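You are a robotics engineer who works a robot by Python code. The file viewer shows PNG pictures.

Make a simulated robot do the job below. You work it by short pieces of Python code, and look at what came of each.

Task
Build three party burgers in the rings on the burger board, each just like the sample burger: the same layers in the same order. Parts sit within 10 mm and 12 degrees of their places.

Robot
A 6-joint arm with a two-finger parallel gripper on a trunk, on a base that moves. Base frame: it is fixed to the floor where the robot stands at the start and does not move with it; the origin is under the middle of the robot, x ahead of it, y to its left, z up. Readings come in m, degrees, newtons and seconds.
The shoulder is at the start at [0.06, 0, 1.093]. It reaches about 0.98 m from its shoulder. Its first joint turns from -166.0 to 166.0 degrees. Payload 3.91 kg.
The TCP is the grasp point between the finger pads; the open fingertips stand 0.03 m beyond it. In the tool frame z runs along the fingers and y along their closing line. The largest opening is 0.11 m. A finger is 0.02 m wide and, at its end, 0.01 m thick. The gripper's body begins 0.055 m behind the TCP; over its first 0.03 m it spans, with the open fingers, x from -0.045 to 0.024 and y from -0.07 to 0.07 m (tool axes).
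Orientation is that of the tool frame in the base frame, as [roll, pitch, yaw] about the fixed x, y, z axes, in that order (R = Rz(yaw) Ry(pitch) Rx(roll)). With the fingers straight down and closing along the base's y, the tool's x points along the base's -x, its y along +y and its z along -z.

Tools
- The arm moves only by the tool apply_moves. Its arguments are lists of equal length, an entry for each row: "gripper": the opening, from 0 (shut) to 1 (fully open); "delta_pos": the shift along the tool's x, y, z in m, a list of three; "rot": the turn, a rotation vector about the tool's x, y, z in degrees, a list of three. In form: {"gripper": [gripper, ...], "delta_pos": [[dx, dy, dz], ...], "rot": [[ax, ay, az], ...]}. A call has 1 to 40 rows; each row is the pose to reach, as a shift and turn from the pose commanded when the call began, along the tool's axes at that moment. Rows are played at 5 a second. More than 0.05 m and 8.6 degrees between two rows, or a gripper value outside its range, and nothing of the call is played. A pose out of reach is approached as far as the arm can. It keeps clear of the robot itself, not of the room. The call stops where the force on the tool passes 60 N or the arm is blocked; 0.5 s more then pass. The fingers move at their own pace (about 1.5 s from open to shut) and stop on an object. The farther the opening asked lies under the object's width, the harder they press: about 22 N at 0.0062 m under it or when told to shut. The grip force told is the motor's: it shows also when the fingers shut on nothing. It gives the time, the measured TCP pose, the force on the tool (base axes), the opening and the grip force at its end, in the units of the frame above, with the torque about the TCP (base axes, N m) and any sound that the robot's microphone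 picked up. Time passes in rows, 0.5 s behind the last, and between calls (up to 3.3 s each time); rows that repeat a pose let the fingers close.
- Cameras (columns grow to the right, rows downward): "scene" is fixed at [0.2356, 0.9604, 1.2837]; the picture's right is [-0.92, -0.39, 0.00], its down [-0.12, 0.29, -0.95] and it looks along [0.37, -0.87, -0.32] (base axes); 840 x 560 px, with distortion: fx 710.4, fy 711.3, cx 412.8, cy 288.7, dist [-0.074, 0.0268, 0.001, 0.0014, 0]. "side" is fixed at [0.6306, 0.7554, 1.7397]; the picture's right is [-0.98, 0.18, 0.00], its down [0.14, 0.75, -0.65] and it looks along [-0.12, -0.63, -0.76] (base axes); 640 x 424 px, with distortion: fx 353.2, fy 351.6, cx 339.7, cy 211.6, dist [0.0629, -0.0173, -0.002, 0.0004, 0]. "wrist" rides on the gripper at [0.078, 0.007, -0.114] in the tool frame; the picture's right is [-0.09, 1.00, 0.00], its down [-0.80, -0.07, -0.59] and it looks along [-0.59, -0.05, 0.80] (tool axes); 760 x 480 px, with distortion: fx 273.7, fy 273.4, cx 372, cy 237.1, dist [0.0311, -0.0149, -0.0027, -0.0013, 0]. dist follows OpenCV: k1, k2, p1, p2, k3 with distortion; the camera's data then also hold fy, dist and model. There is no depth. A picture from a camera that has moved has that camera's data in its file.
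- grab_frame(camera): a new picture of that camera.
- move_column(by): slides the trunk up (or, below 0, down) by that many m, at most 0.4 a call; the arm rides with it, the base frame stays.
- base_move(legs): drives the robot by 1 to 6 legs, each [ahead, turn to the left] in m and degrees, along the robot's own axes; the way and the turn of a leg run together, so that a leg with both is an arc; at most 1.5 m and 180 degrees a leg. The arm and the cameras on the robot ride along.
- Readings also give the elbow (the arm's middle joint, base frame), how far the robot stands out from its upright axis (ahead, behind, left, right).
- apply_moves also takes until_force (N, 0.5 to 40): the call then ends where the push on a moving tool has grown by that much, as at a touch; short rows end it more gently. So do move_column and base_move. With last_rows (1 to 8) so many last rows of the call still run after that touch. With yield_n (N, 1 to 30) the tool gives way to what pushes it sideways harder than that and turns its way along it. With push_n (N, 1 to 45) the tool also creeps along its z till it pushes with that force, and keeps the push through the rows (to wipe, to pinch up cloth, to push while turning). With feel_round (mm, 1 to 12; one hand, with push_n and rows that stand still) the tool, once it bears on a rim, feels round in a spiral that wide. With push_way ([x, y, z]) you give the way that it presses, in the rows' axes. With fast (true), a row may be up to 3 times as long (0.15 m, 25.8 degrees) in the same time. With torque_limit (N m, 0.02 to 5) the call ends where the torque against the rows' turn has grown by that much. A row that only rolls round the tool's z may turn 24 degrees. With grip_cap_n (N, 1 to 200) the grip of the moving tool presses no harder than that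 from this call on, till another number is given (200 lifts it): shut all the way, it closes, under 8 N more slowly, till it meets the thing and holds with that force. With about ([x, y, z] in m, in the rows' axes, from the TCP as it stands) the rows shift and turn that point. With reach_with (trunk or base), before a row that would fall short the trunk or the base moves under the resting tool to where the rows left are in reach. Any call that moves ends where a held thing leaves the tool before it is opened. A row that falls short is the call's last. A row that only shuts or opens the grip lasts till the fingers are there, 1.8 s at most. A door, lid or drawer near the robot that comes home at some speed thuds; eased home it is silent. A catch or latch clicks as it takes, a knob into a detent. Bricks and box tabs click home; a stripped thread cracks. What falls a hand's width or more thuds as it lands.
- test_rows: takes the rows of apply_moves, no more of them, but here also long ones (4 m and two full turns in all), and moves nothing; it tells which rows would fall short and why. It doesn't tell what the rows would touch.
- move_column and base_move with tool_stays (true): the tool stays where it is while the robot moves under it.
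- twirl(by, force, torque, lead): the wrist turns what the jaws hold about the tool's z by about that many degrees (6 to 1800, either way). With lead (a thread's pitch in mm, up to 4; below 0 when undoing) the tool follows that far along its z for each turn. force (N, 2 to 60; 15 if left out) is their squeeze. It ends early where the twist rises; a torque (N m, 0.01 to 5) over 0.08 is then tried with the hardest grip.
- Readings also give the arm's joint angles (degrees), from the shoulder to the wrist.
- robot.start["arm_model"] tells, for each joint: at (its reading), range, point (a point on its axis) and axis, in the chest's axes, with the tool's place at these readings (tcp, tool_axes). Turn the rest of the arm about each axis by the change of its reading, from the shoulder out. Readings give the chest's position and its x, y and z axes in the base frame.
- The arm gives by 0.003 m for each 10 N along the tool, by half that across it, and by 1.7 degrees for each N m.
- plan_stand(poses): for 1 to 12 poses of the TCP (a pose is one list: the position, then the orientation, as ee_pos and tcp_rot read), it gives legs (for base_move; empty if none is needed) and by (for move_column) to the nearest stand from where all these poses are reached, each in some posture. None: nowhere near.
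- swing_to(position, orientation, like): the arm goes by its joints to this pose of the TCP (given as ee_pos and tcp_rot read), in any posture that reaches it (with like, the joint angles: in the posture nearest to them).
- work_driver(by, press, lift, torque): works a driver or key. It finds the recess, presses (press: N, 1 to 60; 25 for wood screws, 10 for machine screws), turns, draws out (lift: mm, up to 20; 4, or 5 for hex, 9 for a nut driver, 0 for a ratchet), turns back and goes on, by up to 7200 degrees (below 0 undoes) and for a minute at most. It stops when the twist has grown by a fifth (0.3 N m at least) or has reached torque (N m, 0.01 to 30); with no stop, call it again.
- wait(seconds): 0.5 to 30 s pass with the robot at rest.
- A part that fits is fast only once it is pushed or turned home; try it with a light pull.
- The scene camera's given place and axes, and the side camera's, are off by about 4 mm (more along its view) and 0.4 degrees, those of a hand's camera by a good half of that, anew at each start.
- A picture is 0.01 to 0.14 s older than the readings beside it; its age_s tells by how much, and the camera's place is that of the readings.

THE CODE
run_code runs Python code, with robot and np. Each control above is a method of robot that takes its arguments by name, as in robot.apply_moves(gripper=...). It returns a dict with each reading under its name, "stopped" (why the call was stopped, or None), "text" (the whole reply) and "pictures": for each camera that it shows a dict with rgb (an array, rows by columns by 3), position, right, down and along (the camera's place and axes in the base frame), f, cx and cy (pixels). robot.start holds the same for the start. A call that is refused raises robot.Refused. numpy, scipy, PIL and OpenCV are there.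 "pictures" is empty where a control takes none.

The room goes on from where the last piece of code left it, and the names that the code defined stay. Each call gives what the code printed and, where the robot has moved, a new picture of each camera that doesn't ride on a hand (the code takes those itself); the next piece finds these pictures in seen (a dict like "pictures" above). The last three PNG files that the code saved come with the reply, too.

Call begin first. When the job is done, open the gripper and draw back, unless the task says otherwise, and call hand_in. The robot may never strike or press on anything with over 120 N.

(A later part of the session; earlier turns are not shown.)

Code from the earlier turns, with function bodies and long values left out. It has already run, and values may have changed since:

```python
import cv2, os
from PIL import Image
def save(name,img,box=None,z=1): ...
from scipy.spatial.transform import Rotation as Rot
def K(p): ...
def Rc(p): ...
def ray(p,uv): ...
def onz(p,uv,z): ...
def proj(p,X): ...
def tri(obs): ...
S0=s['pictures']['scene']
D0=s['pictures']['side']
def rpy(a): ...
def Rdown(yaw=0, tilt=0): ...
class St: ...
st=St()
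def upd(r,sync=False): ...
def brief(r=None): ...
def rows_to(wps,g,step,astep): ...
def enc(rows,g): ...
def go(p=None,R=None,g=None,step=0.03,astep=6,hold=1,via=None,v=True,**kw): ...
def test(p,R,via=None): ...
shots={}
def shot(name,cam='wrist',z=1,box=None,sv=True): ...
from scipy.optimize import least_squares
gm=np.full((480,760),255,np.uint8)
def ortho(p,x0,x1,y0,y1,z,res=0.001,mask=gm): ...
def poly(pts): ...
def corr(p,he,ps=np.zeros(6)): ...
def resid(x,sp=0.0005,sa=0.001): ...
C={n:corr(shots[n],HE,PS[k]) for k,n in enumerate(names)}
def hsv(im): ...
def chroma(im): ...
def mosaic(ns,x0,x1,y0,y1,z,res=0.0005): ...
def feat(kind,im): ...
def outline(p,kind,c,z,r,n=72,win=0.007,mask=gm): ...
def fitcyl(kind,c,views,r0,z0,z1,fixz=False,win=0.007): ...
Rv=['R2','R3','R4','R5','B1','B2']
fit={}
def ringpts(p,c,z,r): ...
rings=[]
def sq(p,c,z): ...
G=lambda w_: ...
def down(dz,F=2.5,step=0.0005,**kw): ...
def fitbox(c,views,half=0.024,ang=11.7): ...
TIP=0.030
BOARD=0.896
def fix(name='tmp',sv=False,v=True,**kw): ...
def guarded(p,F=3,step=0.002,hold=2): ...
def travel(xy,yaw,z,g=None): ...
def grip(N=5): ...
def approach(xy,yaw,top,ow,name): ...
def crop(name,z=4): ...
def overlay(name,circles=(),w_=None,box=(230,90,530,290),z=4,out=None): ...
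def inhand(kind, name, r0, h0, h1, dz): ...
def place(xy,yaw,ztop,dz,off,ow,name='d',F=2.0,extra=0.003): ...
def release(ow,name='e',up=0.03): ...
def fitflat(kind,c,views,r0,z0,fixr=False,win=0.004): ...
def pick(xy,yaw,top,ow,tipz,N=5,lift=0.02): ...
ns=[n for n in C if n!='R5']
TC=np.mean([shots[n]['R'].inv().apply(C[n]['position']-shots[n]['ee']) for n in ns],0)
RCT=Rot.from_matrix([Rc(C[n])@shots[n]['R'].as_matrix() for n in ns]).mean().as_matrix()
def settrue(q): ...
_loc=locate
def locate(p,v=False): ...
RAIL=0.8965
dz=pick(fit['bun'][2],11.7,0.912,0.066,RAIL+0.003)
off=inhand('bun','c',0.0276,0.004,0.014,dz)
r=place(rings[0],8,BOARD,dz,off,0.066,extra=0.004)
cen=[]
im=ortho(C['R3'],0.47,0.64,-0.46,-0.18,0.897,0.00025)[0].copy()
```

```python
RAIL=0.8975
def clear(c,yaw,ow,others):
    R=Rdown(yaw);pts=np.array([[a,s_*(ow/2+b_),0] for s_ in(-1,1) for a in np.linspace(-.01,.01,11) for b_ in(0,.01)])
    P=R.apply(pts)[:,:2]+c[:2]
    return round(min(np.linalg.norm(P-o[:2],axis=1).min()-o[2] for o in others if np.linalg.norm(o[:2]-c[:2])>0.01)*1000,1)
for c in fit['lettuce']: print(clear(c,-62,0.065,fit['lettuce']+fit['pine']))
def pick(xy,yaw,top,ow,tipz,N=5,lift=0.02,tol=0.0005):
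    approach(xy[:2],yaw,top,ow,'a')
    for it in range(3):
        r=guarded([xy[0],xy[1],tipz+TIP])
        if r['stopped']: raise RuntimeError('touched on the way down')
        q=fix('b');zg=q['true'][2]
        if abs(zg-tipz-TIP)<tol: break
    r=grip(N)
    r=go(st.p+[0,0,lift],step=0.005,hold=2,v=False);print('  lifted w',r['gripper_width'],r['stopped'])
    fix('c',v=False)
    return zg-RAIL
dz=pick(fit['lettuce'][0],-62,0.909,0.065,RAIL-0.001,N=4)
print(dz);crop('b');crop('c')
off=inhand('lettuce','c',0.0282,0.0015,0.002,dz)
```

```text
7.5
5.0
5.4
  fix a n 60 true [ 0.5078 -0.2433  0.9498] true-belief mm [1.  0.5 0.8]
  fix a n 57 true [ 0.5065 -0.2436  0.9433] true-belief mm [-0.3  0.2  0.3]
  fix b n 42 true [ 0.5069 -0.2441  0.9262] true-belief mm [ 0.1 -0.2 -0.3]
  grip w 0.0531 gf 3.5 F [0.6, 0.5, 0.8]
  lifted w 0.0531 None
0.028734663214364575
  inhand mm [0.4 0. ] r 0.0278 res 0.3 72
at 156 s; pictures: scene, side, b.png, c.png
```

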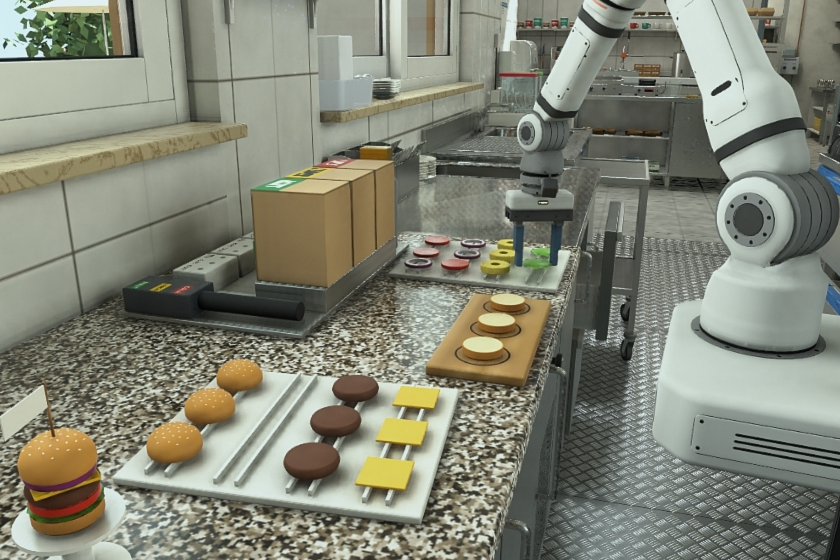

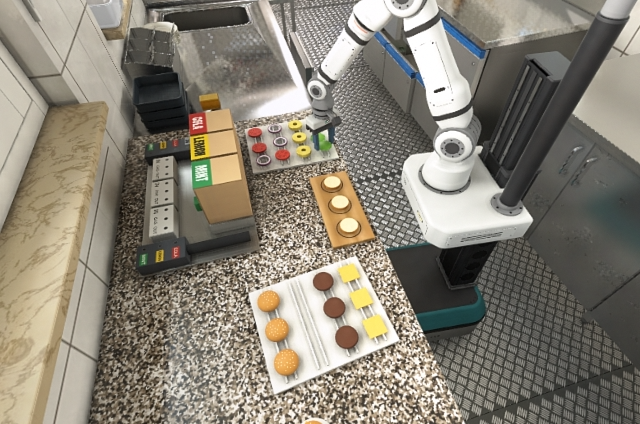

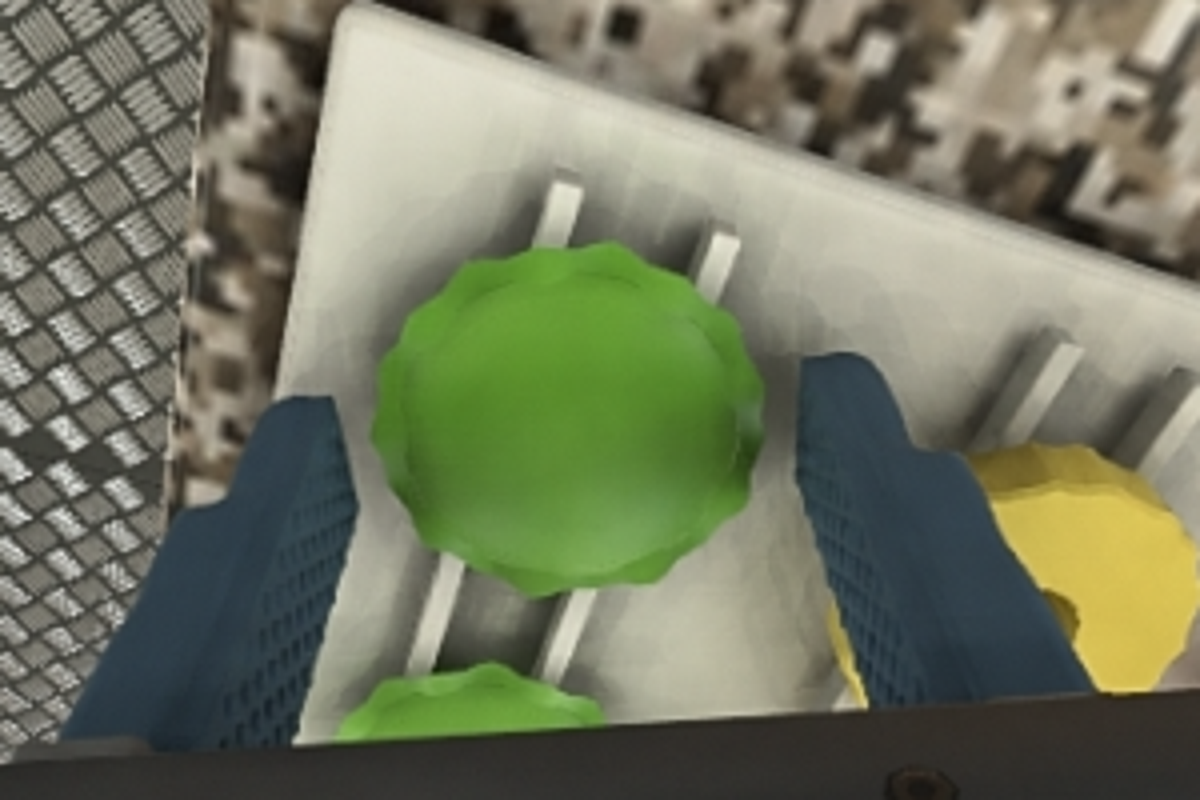

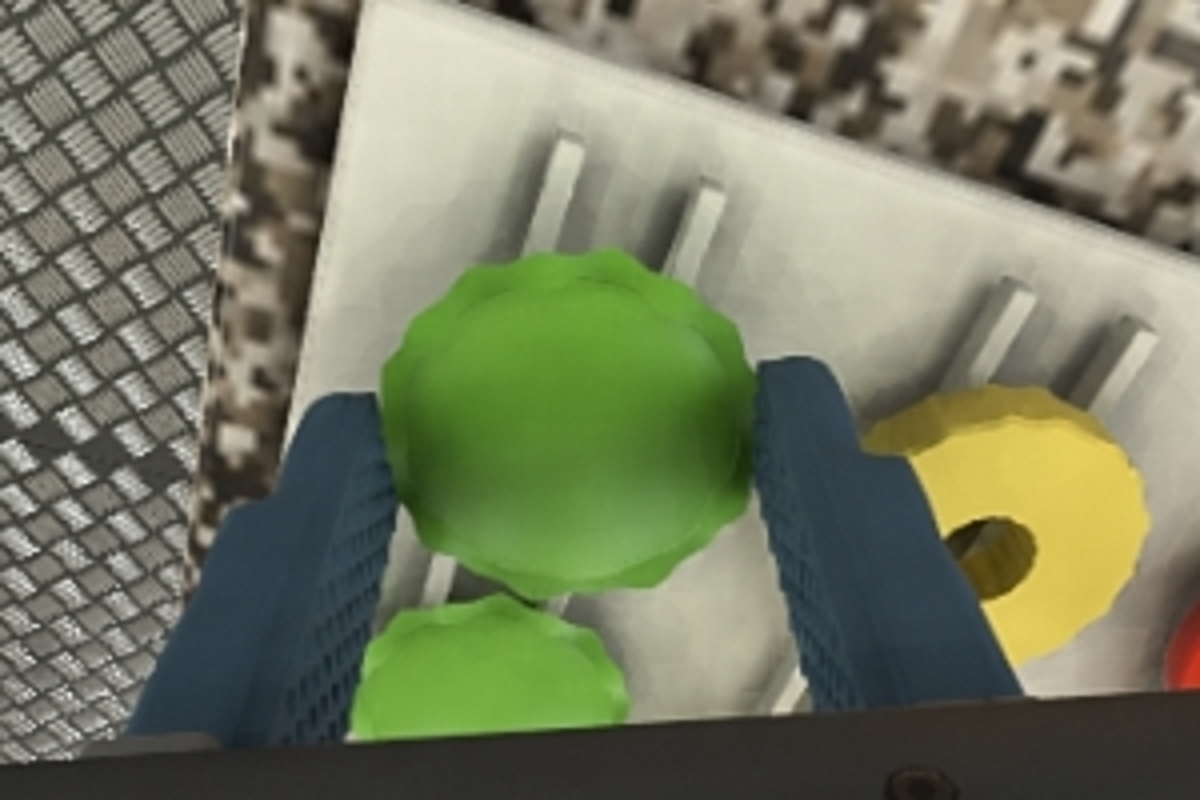

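```python
cen=[np.array([0.4886,0.1220]),np.array([0.4983,0.0270]),np.array([0.5077,-0.0650])]
tgt=[(cen[k]+rings[k][:2])/2 for k in range(3)]
def place2(xy,yaw,ztcp,off,name='d',F=2.0):
    # lower to a set TCP height, guarded; backs off a little on a touch
    t=np.array(xy[:2])-Rdown(yaw).apply(off)[:2]
    travel(t,yaw,ztcp+0.013);fix(name,v=False)
    go([*t,ztcp+0.004],step=0.003,hold=2,v=False);q=fix(name)
    r=guarded([*t,ztcp],F=F,step=0.0007,hold=3)
    q=fix(name);print('  touch' if r['stopped'] else '  no touch','F',r['force'],'w',r['gripper_width'])
    return r
def side(name,k=None,cam='scene'):
    p=robot.grab_frame(camera=cam)['pictures'][cam]
    box=(425,255,565,385);save(name+'.png',p['rgb'],box,7)
r=place2(tgt[0],-62,0.9400,off);crop('d');side('s')
```

```text
fix d n 98 true [0.4891 0.1217 0.9446] true-belief mm [ 0.1 -0.5  0.6]
t 164.1 pos [0.4891, 0.1226, 0.9407] rot [-179.9, 0.0, 118.0] F [-0.7, -0.4, 1.1] w 0.0531 gf 3.5 stop stopped in row 8: the force on the tool changed by as much as was asked; the commanded pose now lies on the row's line, as far along as the tool got 
  fix d n 97 true [0.4895 0.1226 0.9402] true-belief mm [ 0.5  0.5 -0.5]
  touch F [-0.7, -0.4, 1.1] w 0.0531
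at 164 s; pictures: scene, side, d.png, s.png
```

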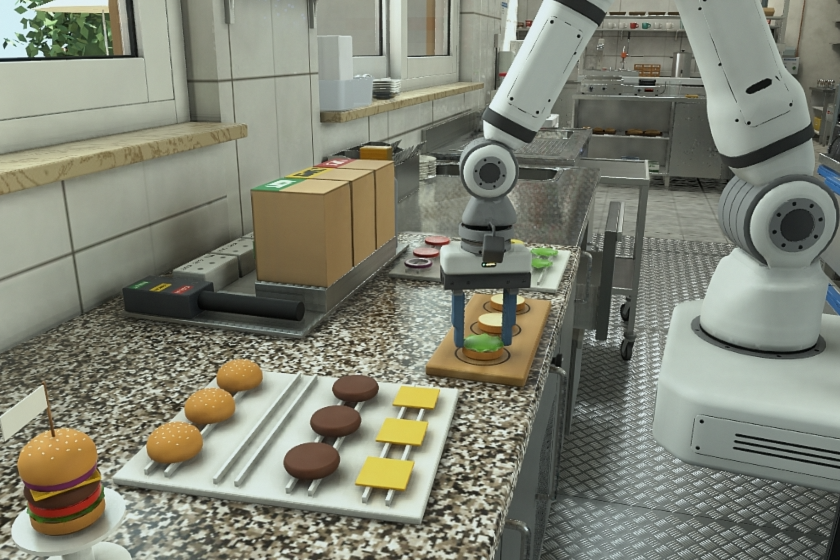

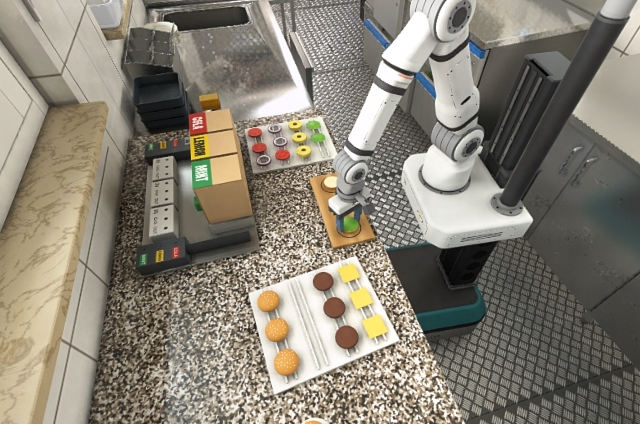

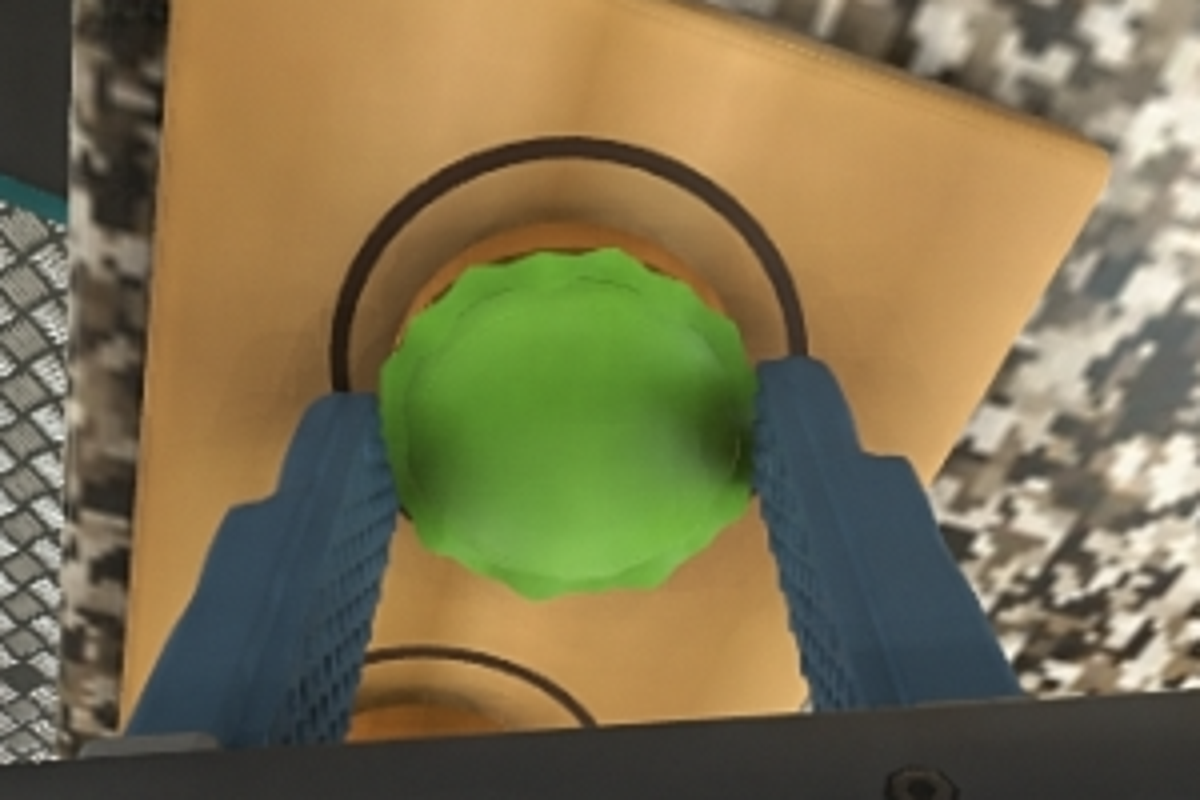

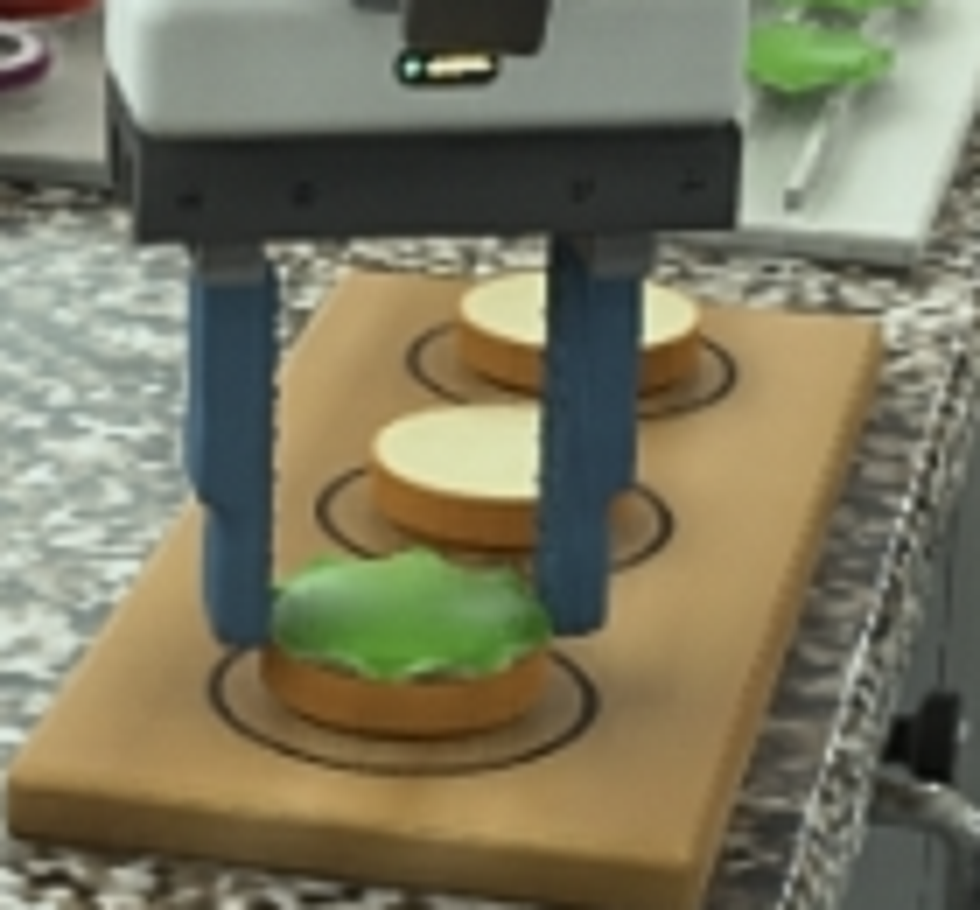

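```python
def measure(kind,name,c,r0,z0,z1):
    q=C[name];c=np.array(c[:2],float)
    for it in range(2):
        uv=outline(q,kind,c,(z0+z1)/2,r0,mask=None if name in 'abcde' else gm,win=0.005);d=ray(q,uv);o=q['position']
        def f(x):
            A=o[:2]+d[:,:2]*((z0-o[2])/d[:,2])[:,None]-x[:2];B=o[:2]+d[:,:2]*((z1-o[2])/d[:,2])[:,None]-x[:2]
            t=np.clip(-(A*(B-A)).sum(1)/(((B-A)**2).sum(1)+1e-12),0,1)
            return (np.linalg.norm(A+(B-A)*t[:,None],axis=1)-x[2])/0.0004
        so=least_squares(f,[*c,r0],loss='cauchy',x_scale=0.001);c=so.x[:2]
    return so.x
go(st.p+[0,0,0.0004],hold=1,v=False)
release(0.066,'e',up=0.05);crop('e');os.replace('e.png','e0.png')
x=measure('lettuce','e',tgt[0],0.028,0.9115,0.912);print('placed err mm',np.round((x[:2]-rings[0][:2])*1000,1),x[2])
dz=pick(fit['lettuce'][1],-62,0.909,0.065,RAIL-0.001,N=4);crop('c')
off=inhand('lettuce','c',0.0282,0.0015,0.002,dz)
assert 0.05<st.r['gripper_width']<0.056 and np.linalg.norm(off)<0.004
r=place2(tgt[1],-62,0.9405,off)
if r['stopped']: go(st.p+[0,0,0.0004],hold=1,v=False)
release(0.066,'e',up=0.05);crop('e')
x=measure('lettuce','e',tgt[1],0.028,0.9115,0.912);print('placed err mm',np.round((x[:2]-rings[1][:2])*1000,1),x[2])
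```

```text
released w 0.0661
placed err mm [ 0.6 -0.7] 0.02836643537886592
  fix a n 0 true [ 0.519  -0.3185  0.9485] true-belief mm [-0.8 -1.  -0.5]
  fix a n 0 true [ 0.5202 -0.3165  0.9438] true-belief mm [0.4 1.  0.8]
  fix b n 0 true [ 0.5198 -0.3176  0.9264] true-belief mm [ 0.  -0.1 -0.1]
  grip w 0.0536 gf 3.7 F [0.4, 0.6, 1.9]
  lifted w 0.0536 None
  inhand mm [-0.8 -0.7] r 0.0281 res 0.32 72
  fix d n 104 true [0.4997 0.0295 0.9442] true-belief mm [ 0.8  0.7 -0.3]
  fix d n 103 true [0.4983 0.0289 0.9415] true-belief mm [-0.6  0.   1. ]
  no touch F [0.4, 0.6, -1.2] w 0.0536
  released w 0.0663
placed err mm [-1.2  0.3] 0.028295641757110673
at 192 s; pictures: scene, side, e0.png, c.png, e.png
```

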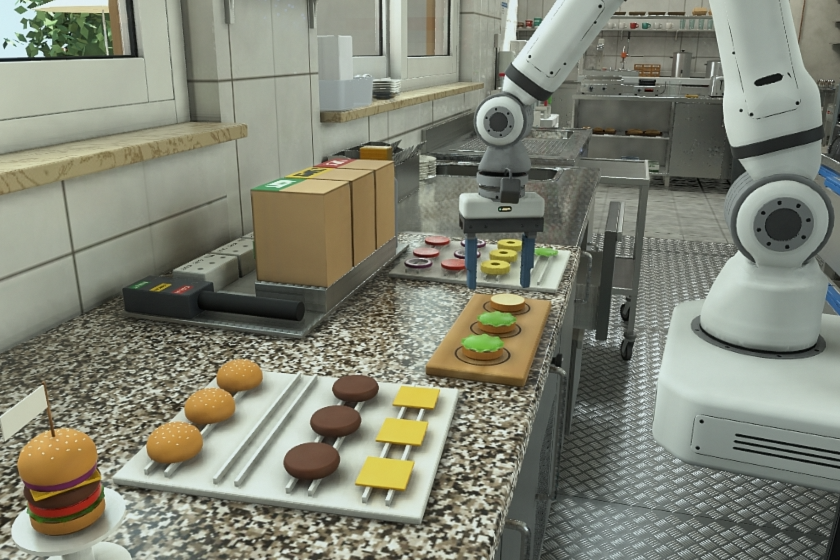

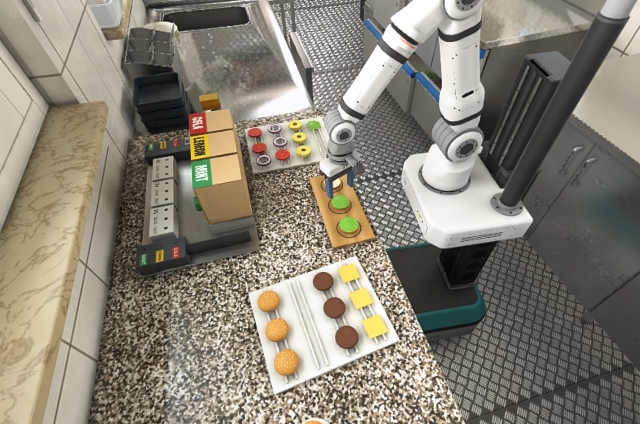

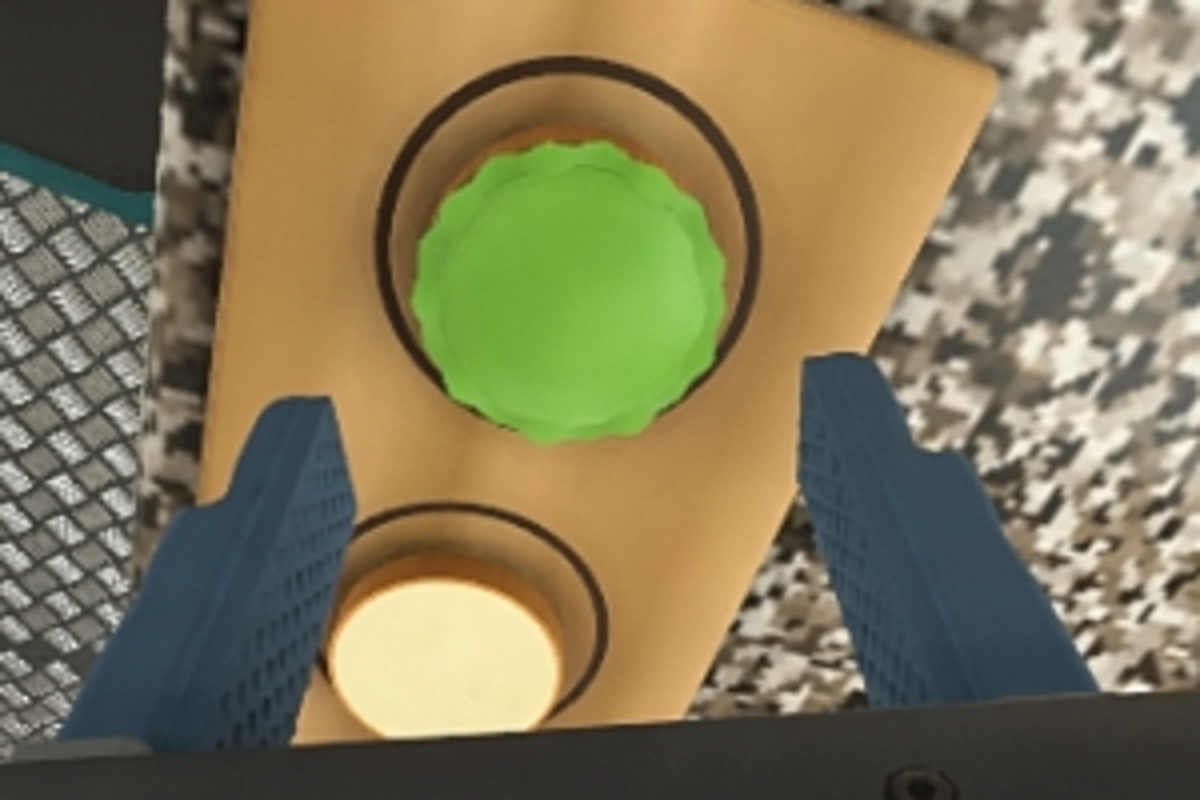

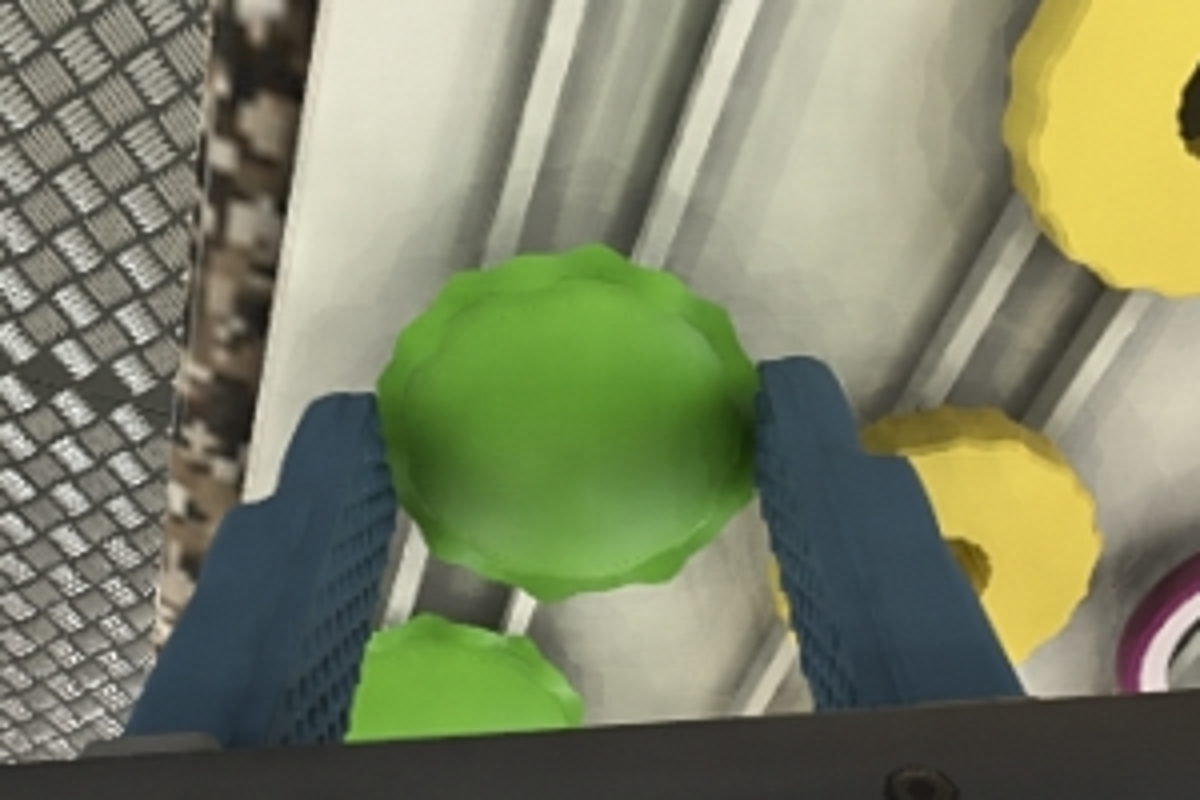

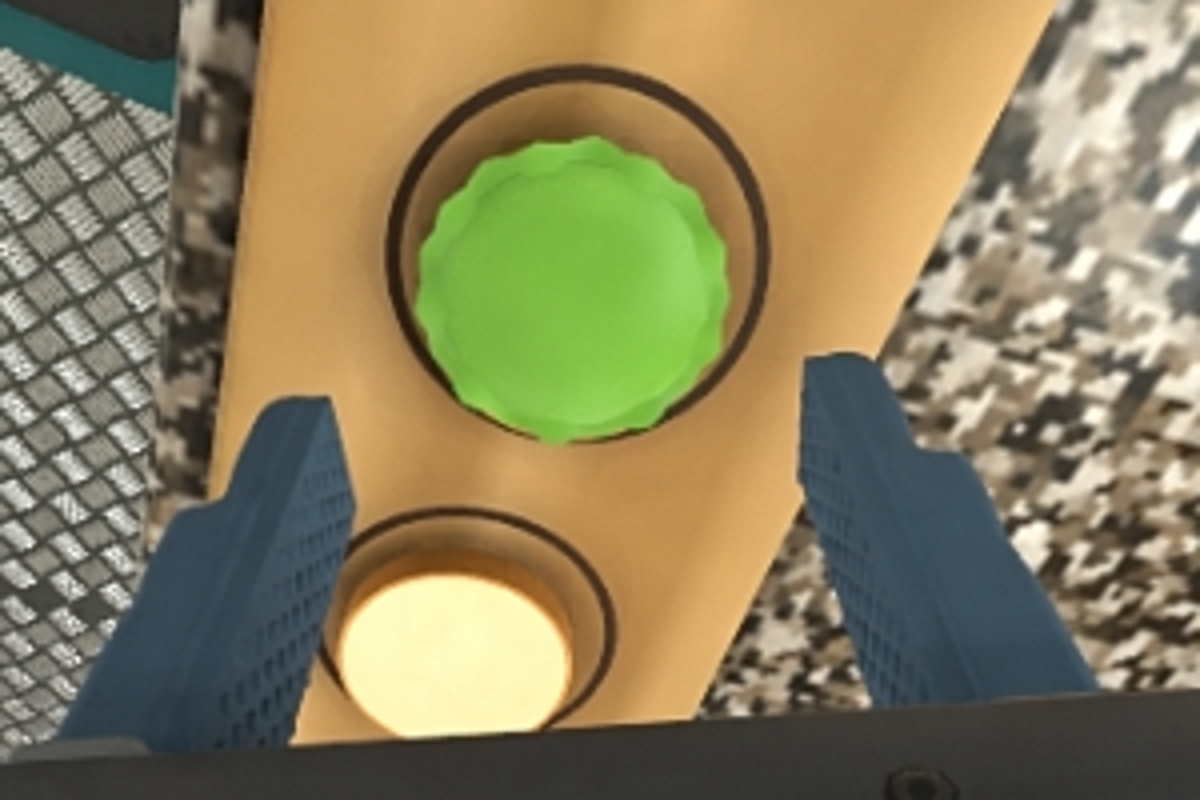

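```python
def fix(name='tmp',sv=False,v=True,**kw):
    p=shot(name,sv=sv,**kw);q=locate(p);C[name]=q
    if q['n']<8: q['true']=0.5*q['true']+0.5*st.p; q['position']=q['true']+q['R'].apply(TC)
    if v: print('  fix',name,'n',q['n'],'true',q['true'],'true-belief mm',np.round((q['true']-st.p)*1000,1))
    if np.linalg.norm(q['true']-st.p)<0.006: st.p=q['true'].copy()
    else: raise RuntimeError('pose far from belief')
    return q
dz=pick(fit['lettuce'][2],-62,0.909,0.065,RAIL-0.001,N=4);crop('c')
off=inhand('lettuce','c',0.0282,0.0015,0.002,dz)
assert 0.05<st.r['gripper_width']<0.056 and np.linalg.norm(off)<0.004
r=place2(tgt[2],-62,0.9402,off)
if r['stopped']: go(st.p+[0,0,0.0004],hold=1,v=False)
release(0.066,'e',up=0.05);crop('e')
x=measure('lettuce','e',tgt[2],0.028,0.9115,0.912);print('placed err mm',np.round((x[:2]-rings[2][:2])*1000,1),x[2])
allR=fit['tomato']+fit['onion']+fit['pine']
for k in('tomato','onion'):
    for c in fit[k]: print(k,c[:3],[clear(c,y,0.062,allR) for y in (5.5,-15,25)])
```

```text
fix a n 0 true [ 0.5256 -0.3992  0.9492] true-belief mm [-0.2 -0.4  0.2]
  fix a n 0 true [ 0.526  -0.3993  0.9438] true-belief mm [ 0.1 -0.4  0.8]
  fix b n 0 true [ 0.5254 -0.3984  0.9265] true-belief mm [-0.5  0.4  0. ]
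  grip w 0.053 gf 5.6 F [0.4, 0.0, 0.6]
  lifted w 0.053 None
  inhand mm [-0.9 -0.1] r 0.0278 res 0.29 72
  fix d n 103 true [ 0.5084 -0.0648  0.944 ] true-belief mm [ 0.3 -0.3 -0.2]
  fix d n 99 true [ 0.5077 -0.0644  0.9405] true-belief mm [-0.4  0.1  0.3]
  no touch F [0.7, -0.4, -0.1] w 0.053
  released w 0.0661
placed err mm [-0.9  0.3] 0.028224393378043586
tomato [ 0.6588 -0.2412  0.0261] [np.float64(8.2), np.float64(7.3), np.float64(8.8)]
tomato [ 0.738  -0.2949  0.026 ] [np.float64(4.4), np.float64(5.4), np.float64(3.5)]
tomato [ 0.7497 -0.3879  0.0264] [np.float64(26.8), np.float64(26.4), np.float64(25.8)]
onion [ 0.7257 -0.2248  0.0255] [np.float64(4.0), np.float64(4.9), np.float64(3.0)]
onion [ 0.6601 -0.3167  0.026 ] [np.float64(8.1), np.float64(7.3), np.float64(8.7)]
onion [ 0.6751 -0.3998  0.0259] [np.float64(17.1), np.float64(17.9), np.float64(16.2)]
at 216 s; pictures: scene, side, c.png, e.png
```

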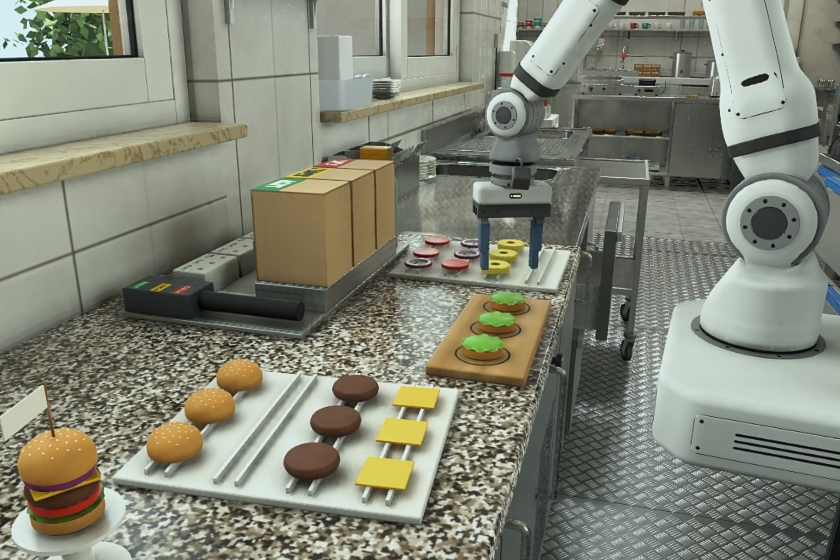

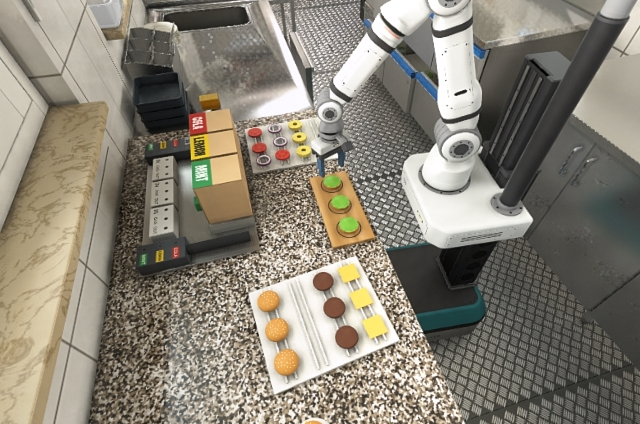

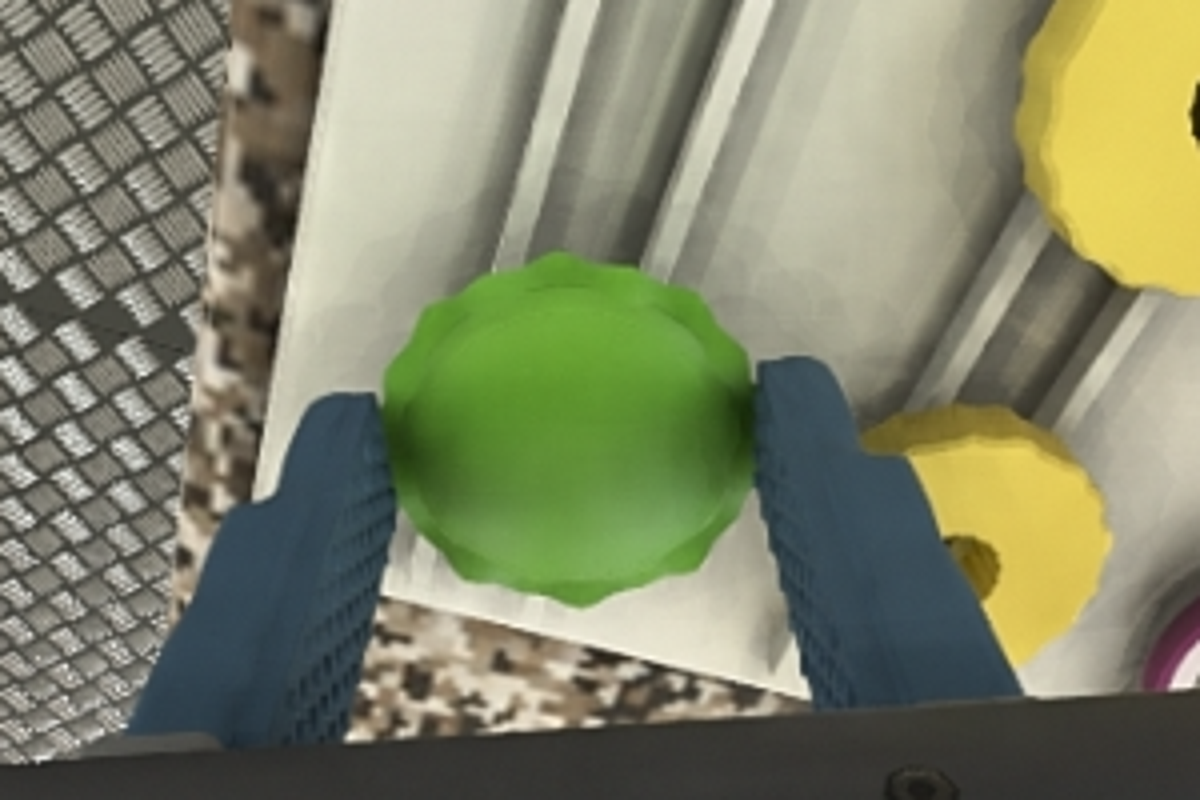

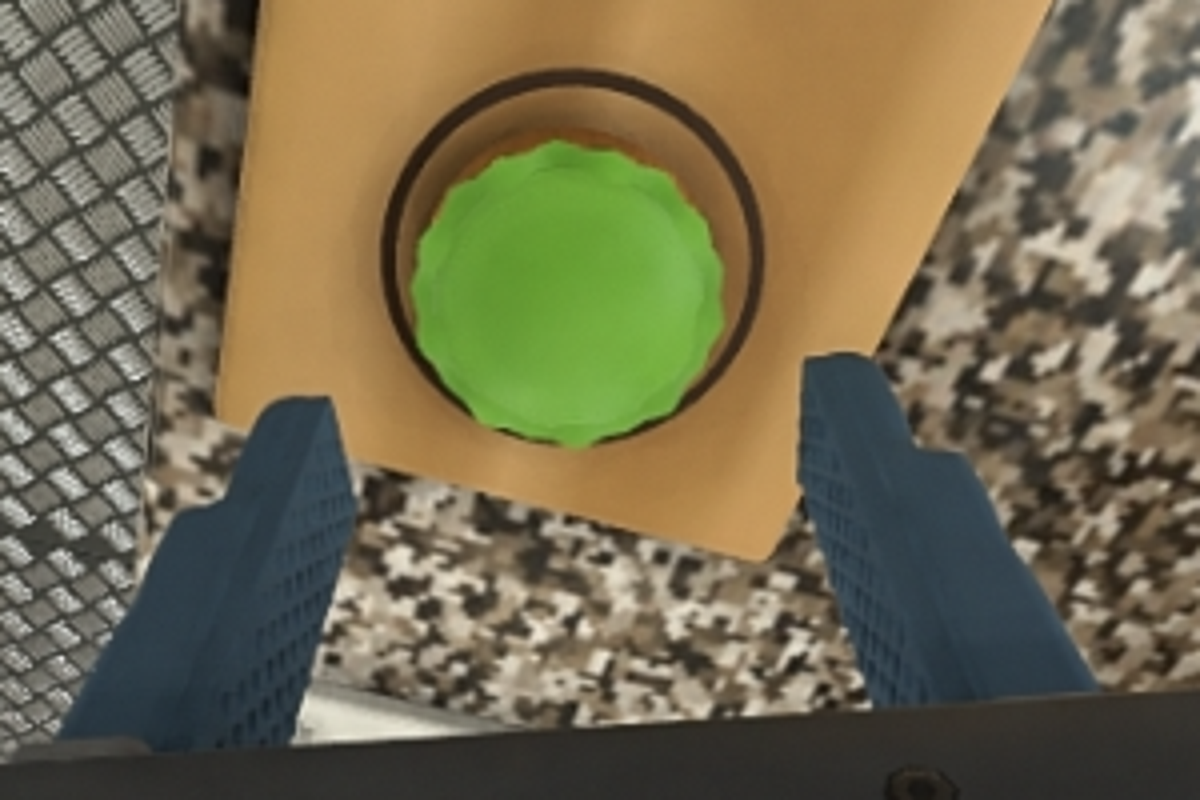

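```python
go([0.50,0.12,1.03],Rdown(17.5),via=[([0.508,-0.06,1.025],st.R)],hold=2);q=fix('f')
p=robot.grab_frame(camera='scene')['pictures']['scene']
box=(400,60,620,290);z=4
im=np.array(Image.fromarray(p['rgb']).crop(box).resize((880,920),Image.BICUBIC))
for x,col in((0,(255,255,0)),(-0.045,(255,0,0)),(-0.06,(0,255,255))):
    uv=(proj(p,q['true']+q['R'].apply([[x,0,0.03],[x,0,-0.25]]))+0.5-box[:2])*z
    cv2.polylines(im,[uv.astype(np.int32)],False,col,1)
save('a.png',im)
print('bottom far corner R2',onz(C['R2'],(117.5,162.5),0.937),onz(C['R2'],(117.5,162.5),0.93))
print('R2 top corner',onz(C['R2'],(58,396),1.08))
print('near top corner',tri([(C['L1'],(16,360)),(S0,(322,196)),(D0,(241.7,178.7))]))
print('bottom near',tri([(C['L1'],(125,259)),(C['L4'],(91,321.5)),(C['R4'],(724,261.5))]))
print('seam bottom',tri([(C['L1'],(41,260)),(C['R4'],(614,266))]))
```

```text
t 219.3 pos [0.4997, 0.12, 1.0303] rot [180.0, -0.3, -162.3] F [-0.9, -0.1, 0.3] w 0.0661 gf 0.0 stop None 
  fix f n 158 true [0.4997 0.1196 1.03  ] true-belief mm [-0.3 -0.4  0. ]
bottom far corner R2 [ 0.7956 -0.285   0.937 ] [ 0.8022 -0.2821  0.93  ]
R2 top corner [ 0.7874 -0.1813  1.08  ]
near top corner (array([0.7653, 0.0517, 1.0801]), [[-3.2, 2.2], [0.7, 0.7], [-0.2, 0.7]])
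bottom near (array([0.7676, 0.0521, 0.9308]), [[0.5, -0.4], [-0.5, 0.3], [0.0, 0.4]])
seam bottom (array([ 0.7764, -0.058 ,  0.9342]), [[0.1, -0.7], [0.1, 1.1]])
at 219 s; pictures: scene, side, a.png
```

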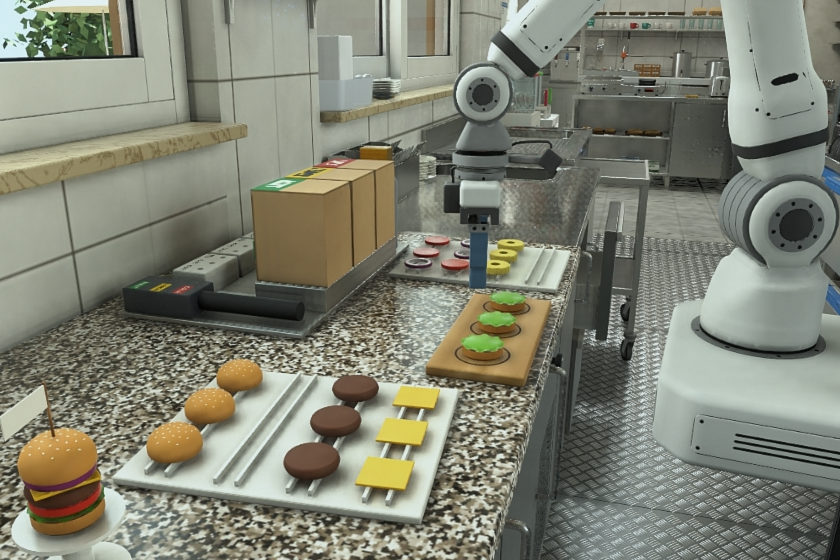

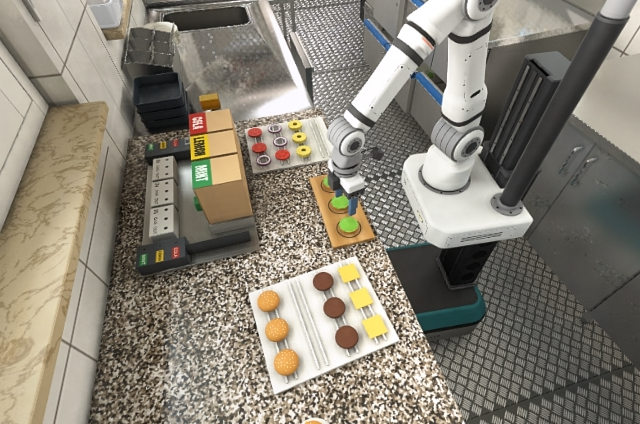

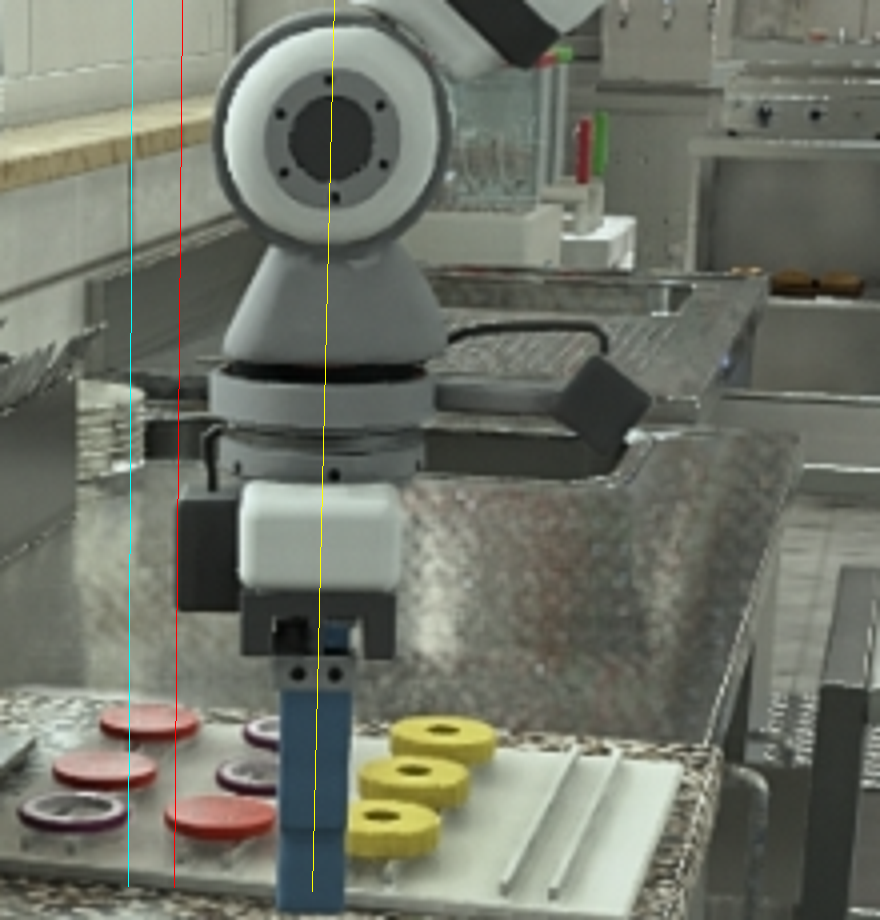

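```python
dz=pick(fit['tomato'][0],5.5,0.905,0.062,RAIL+0.0015,N=4,tol=0.0007);crop('c')
off=inhand('tomato','c',0.026,0.001,0.0065,dz)
assert 0.048<st.r['gripper_width']<0.055 and np.linalg.norm(off)<0.004
r=place(tgt[0],5.5,0.914,dz,off,0.062,extra=0.003);crop('d');side('s')
```

```text
fix a n 135 true [ 0.6582 -0.242   0.946 ] true-belief mm [-0.6 -0.8  1. ]
  fix a n 123 true [ 0.6581 -0.2404  0.9382] true-belief mm [-0.7  0.8 -0.8]
  fix b n 113 true [ 0.6591 -0.2418  0.9292] true-belief mm [ 0.3 -0.6  0.2]
  grip w 0.0512 gf 3.9 F [-0.8, 0.4, -0.2]
  lifted w 0.0512 None
  inhand mm [ 0.7 -0.3] r 0.0261 res 0.07 72
  fix d n 48 true [0.49   0.1234 0.9505] true-belief mm [ 0.5  0.6 -0.2]
t 239.5 pos [0.4898, 0.1236, 0.9453] rot [-179.9, 0.1, -174.5] F [-0.1, -0.4, 0.6] w 0.0512 gf 4.3 stop stopped in row 11: the force on the tool changed by as much as was asked; the commanded pose now lies on the row's line, as far along as the tool got 
  fix d n 45 true [0.4891 0.123  0.9457] true-belief mm [-0.6 -0.1  0.4]
  touch stopped in row 11: the force on the tool bottom z 0.9139 expected 0.914 F [-0.1, -0.4, 0.6] w 0.0512
at 240 s; pictures: scene, side, c.png, d.png, s.png
```

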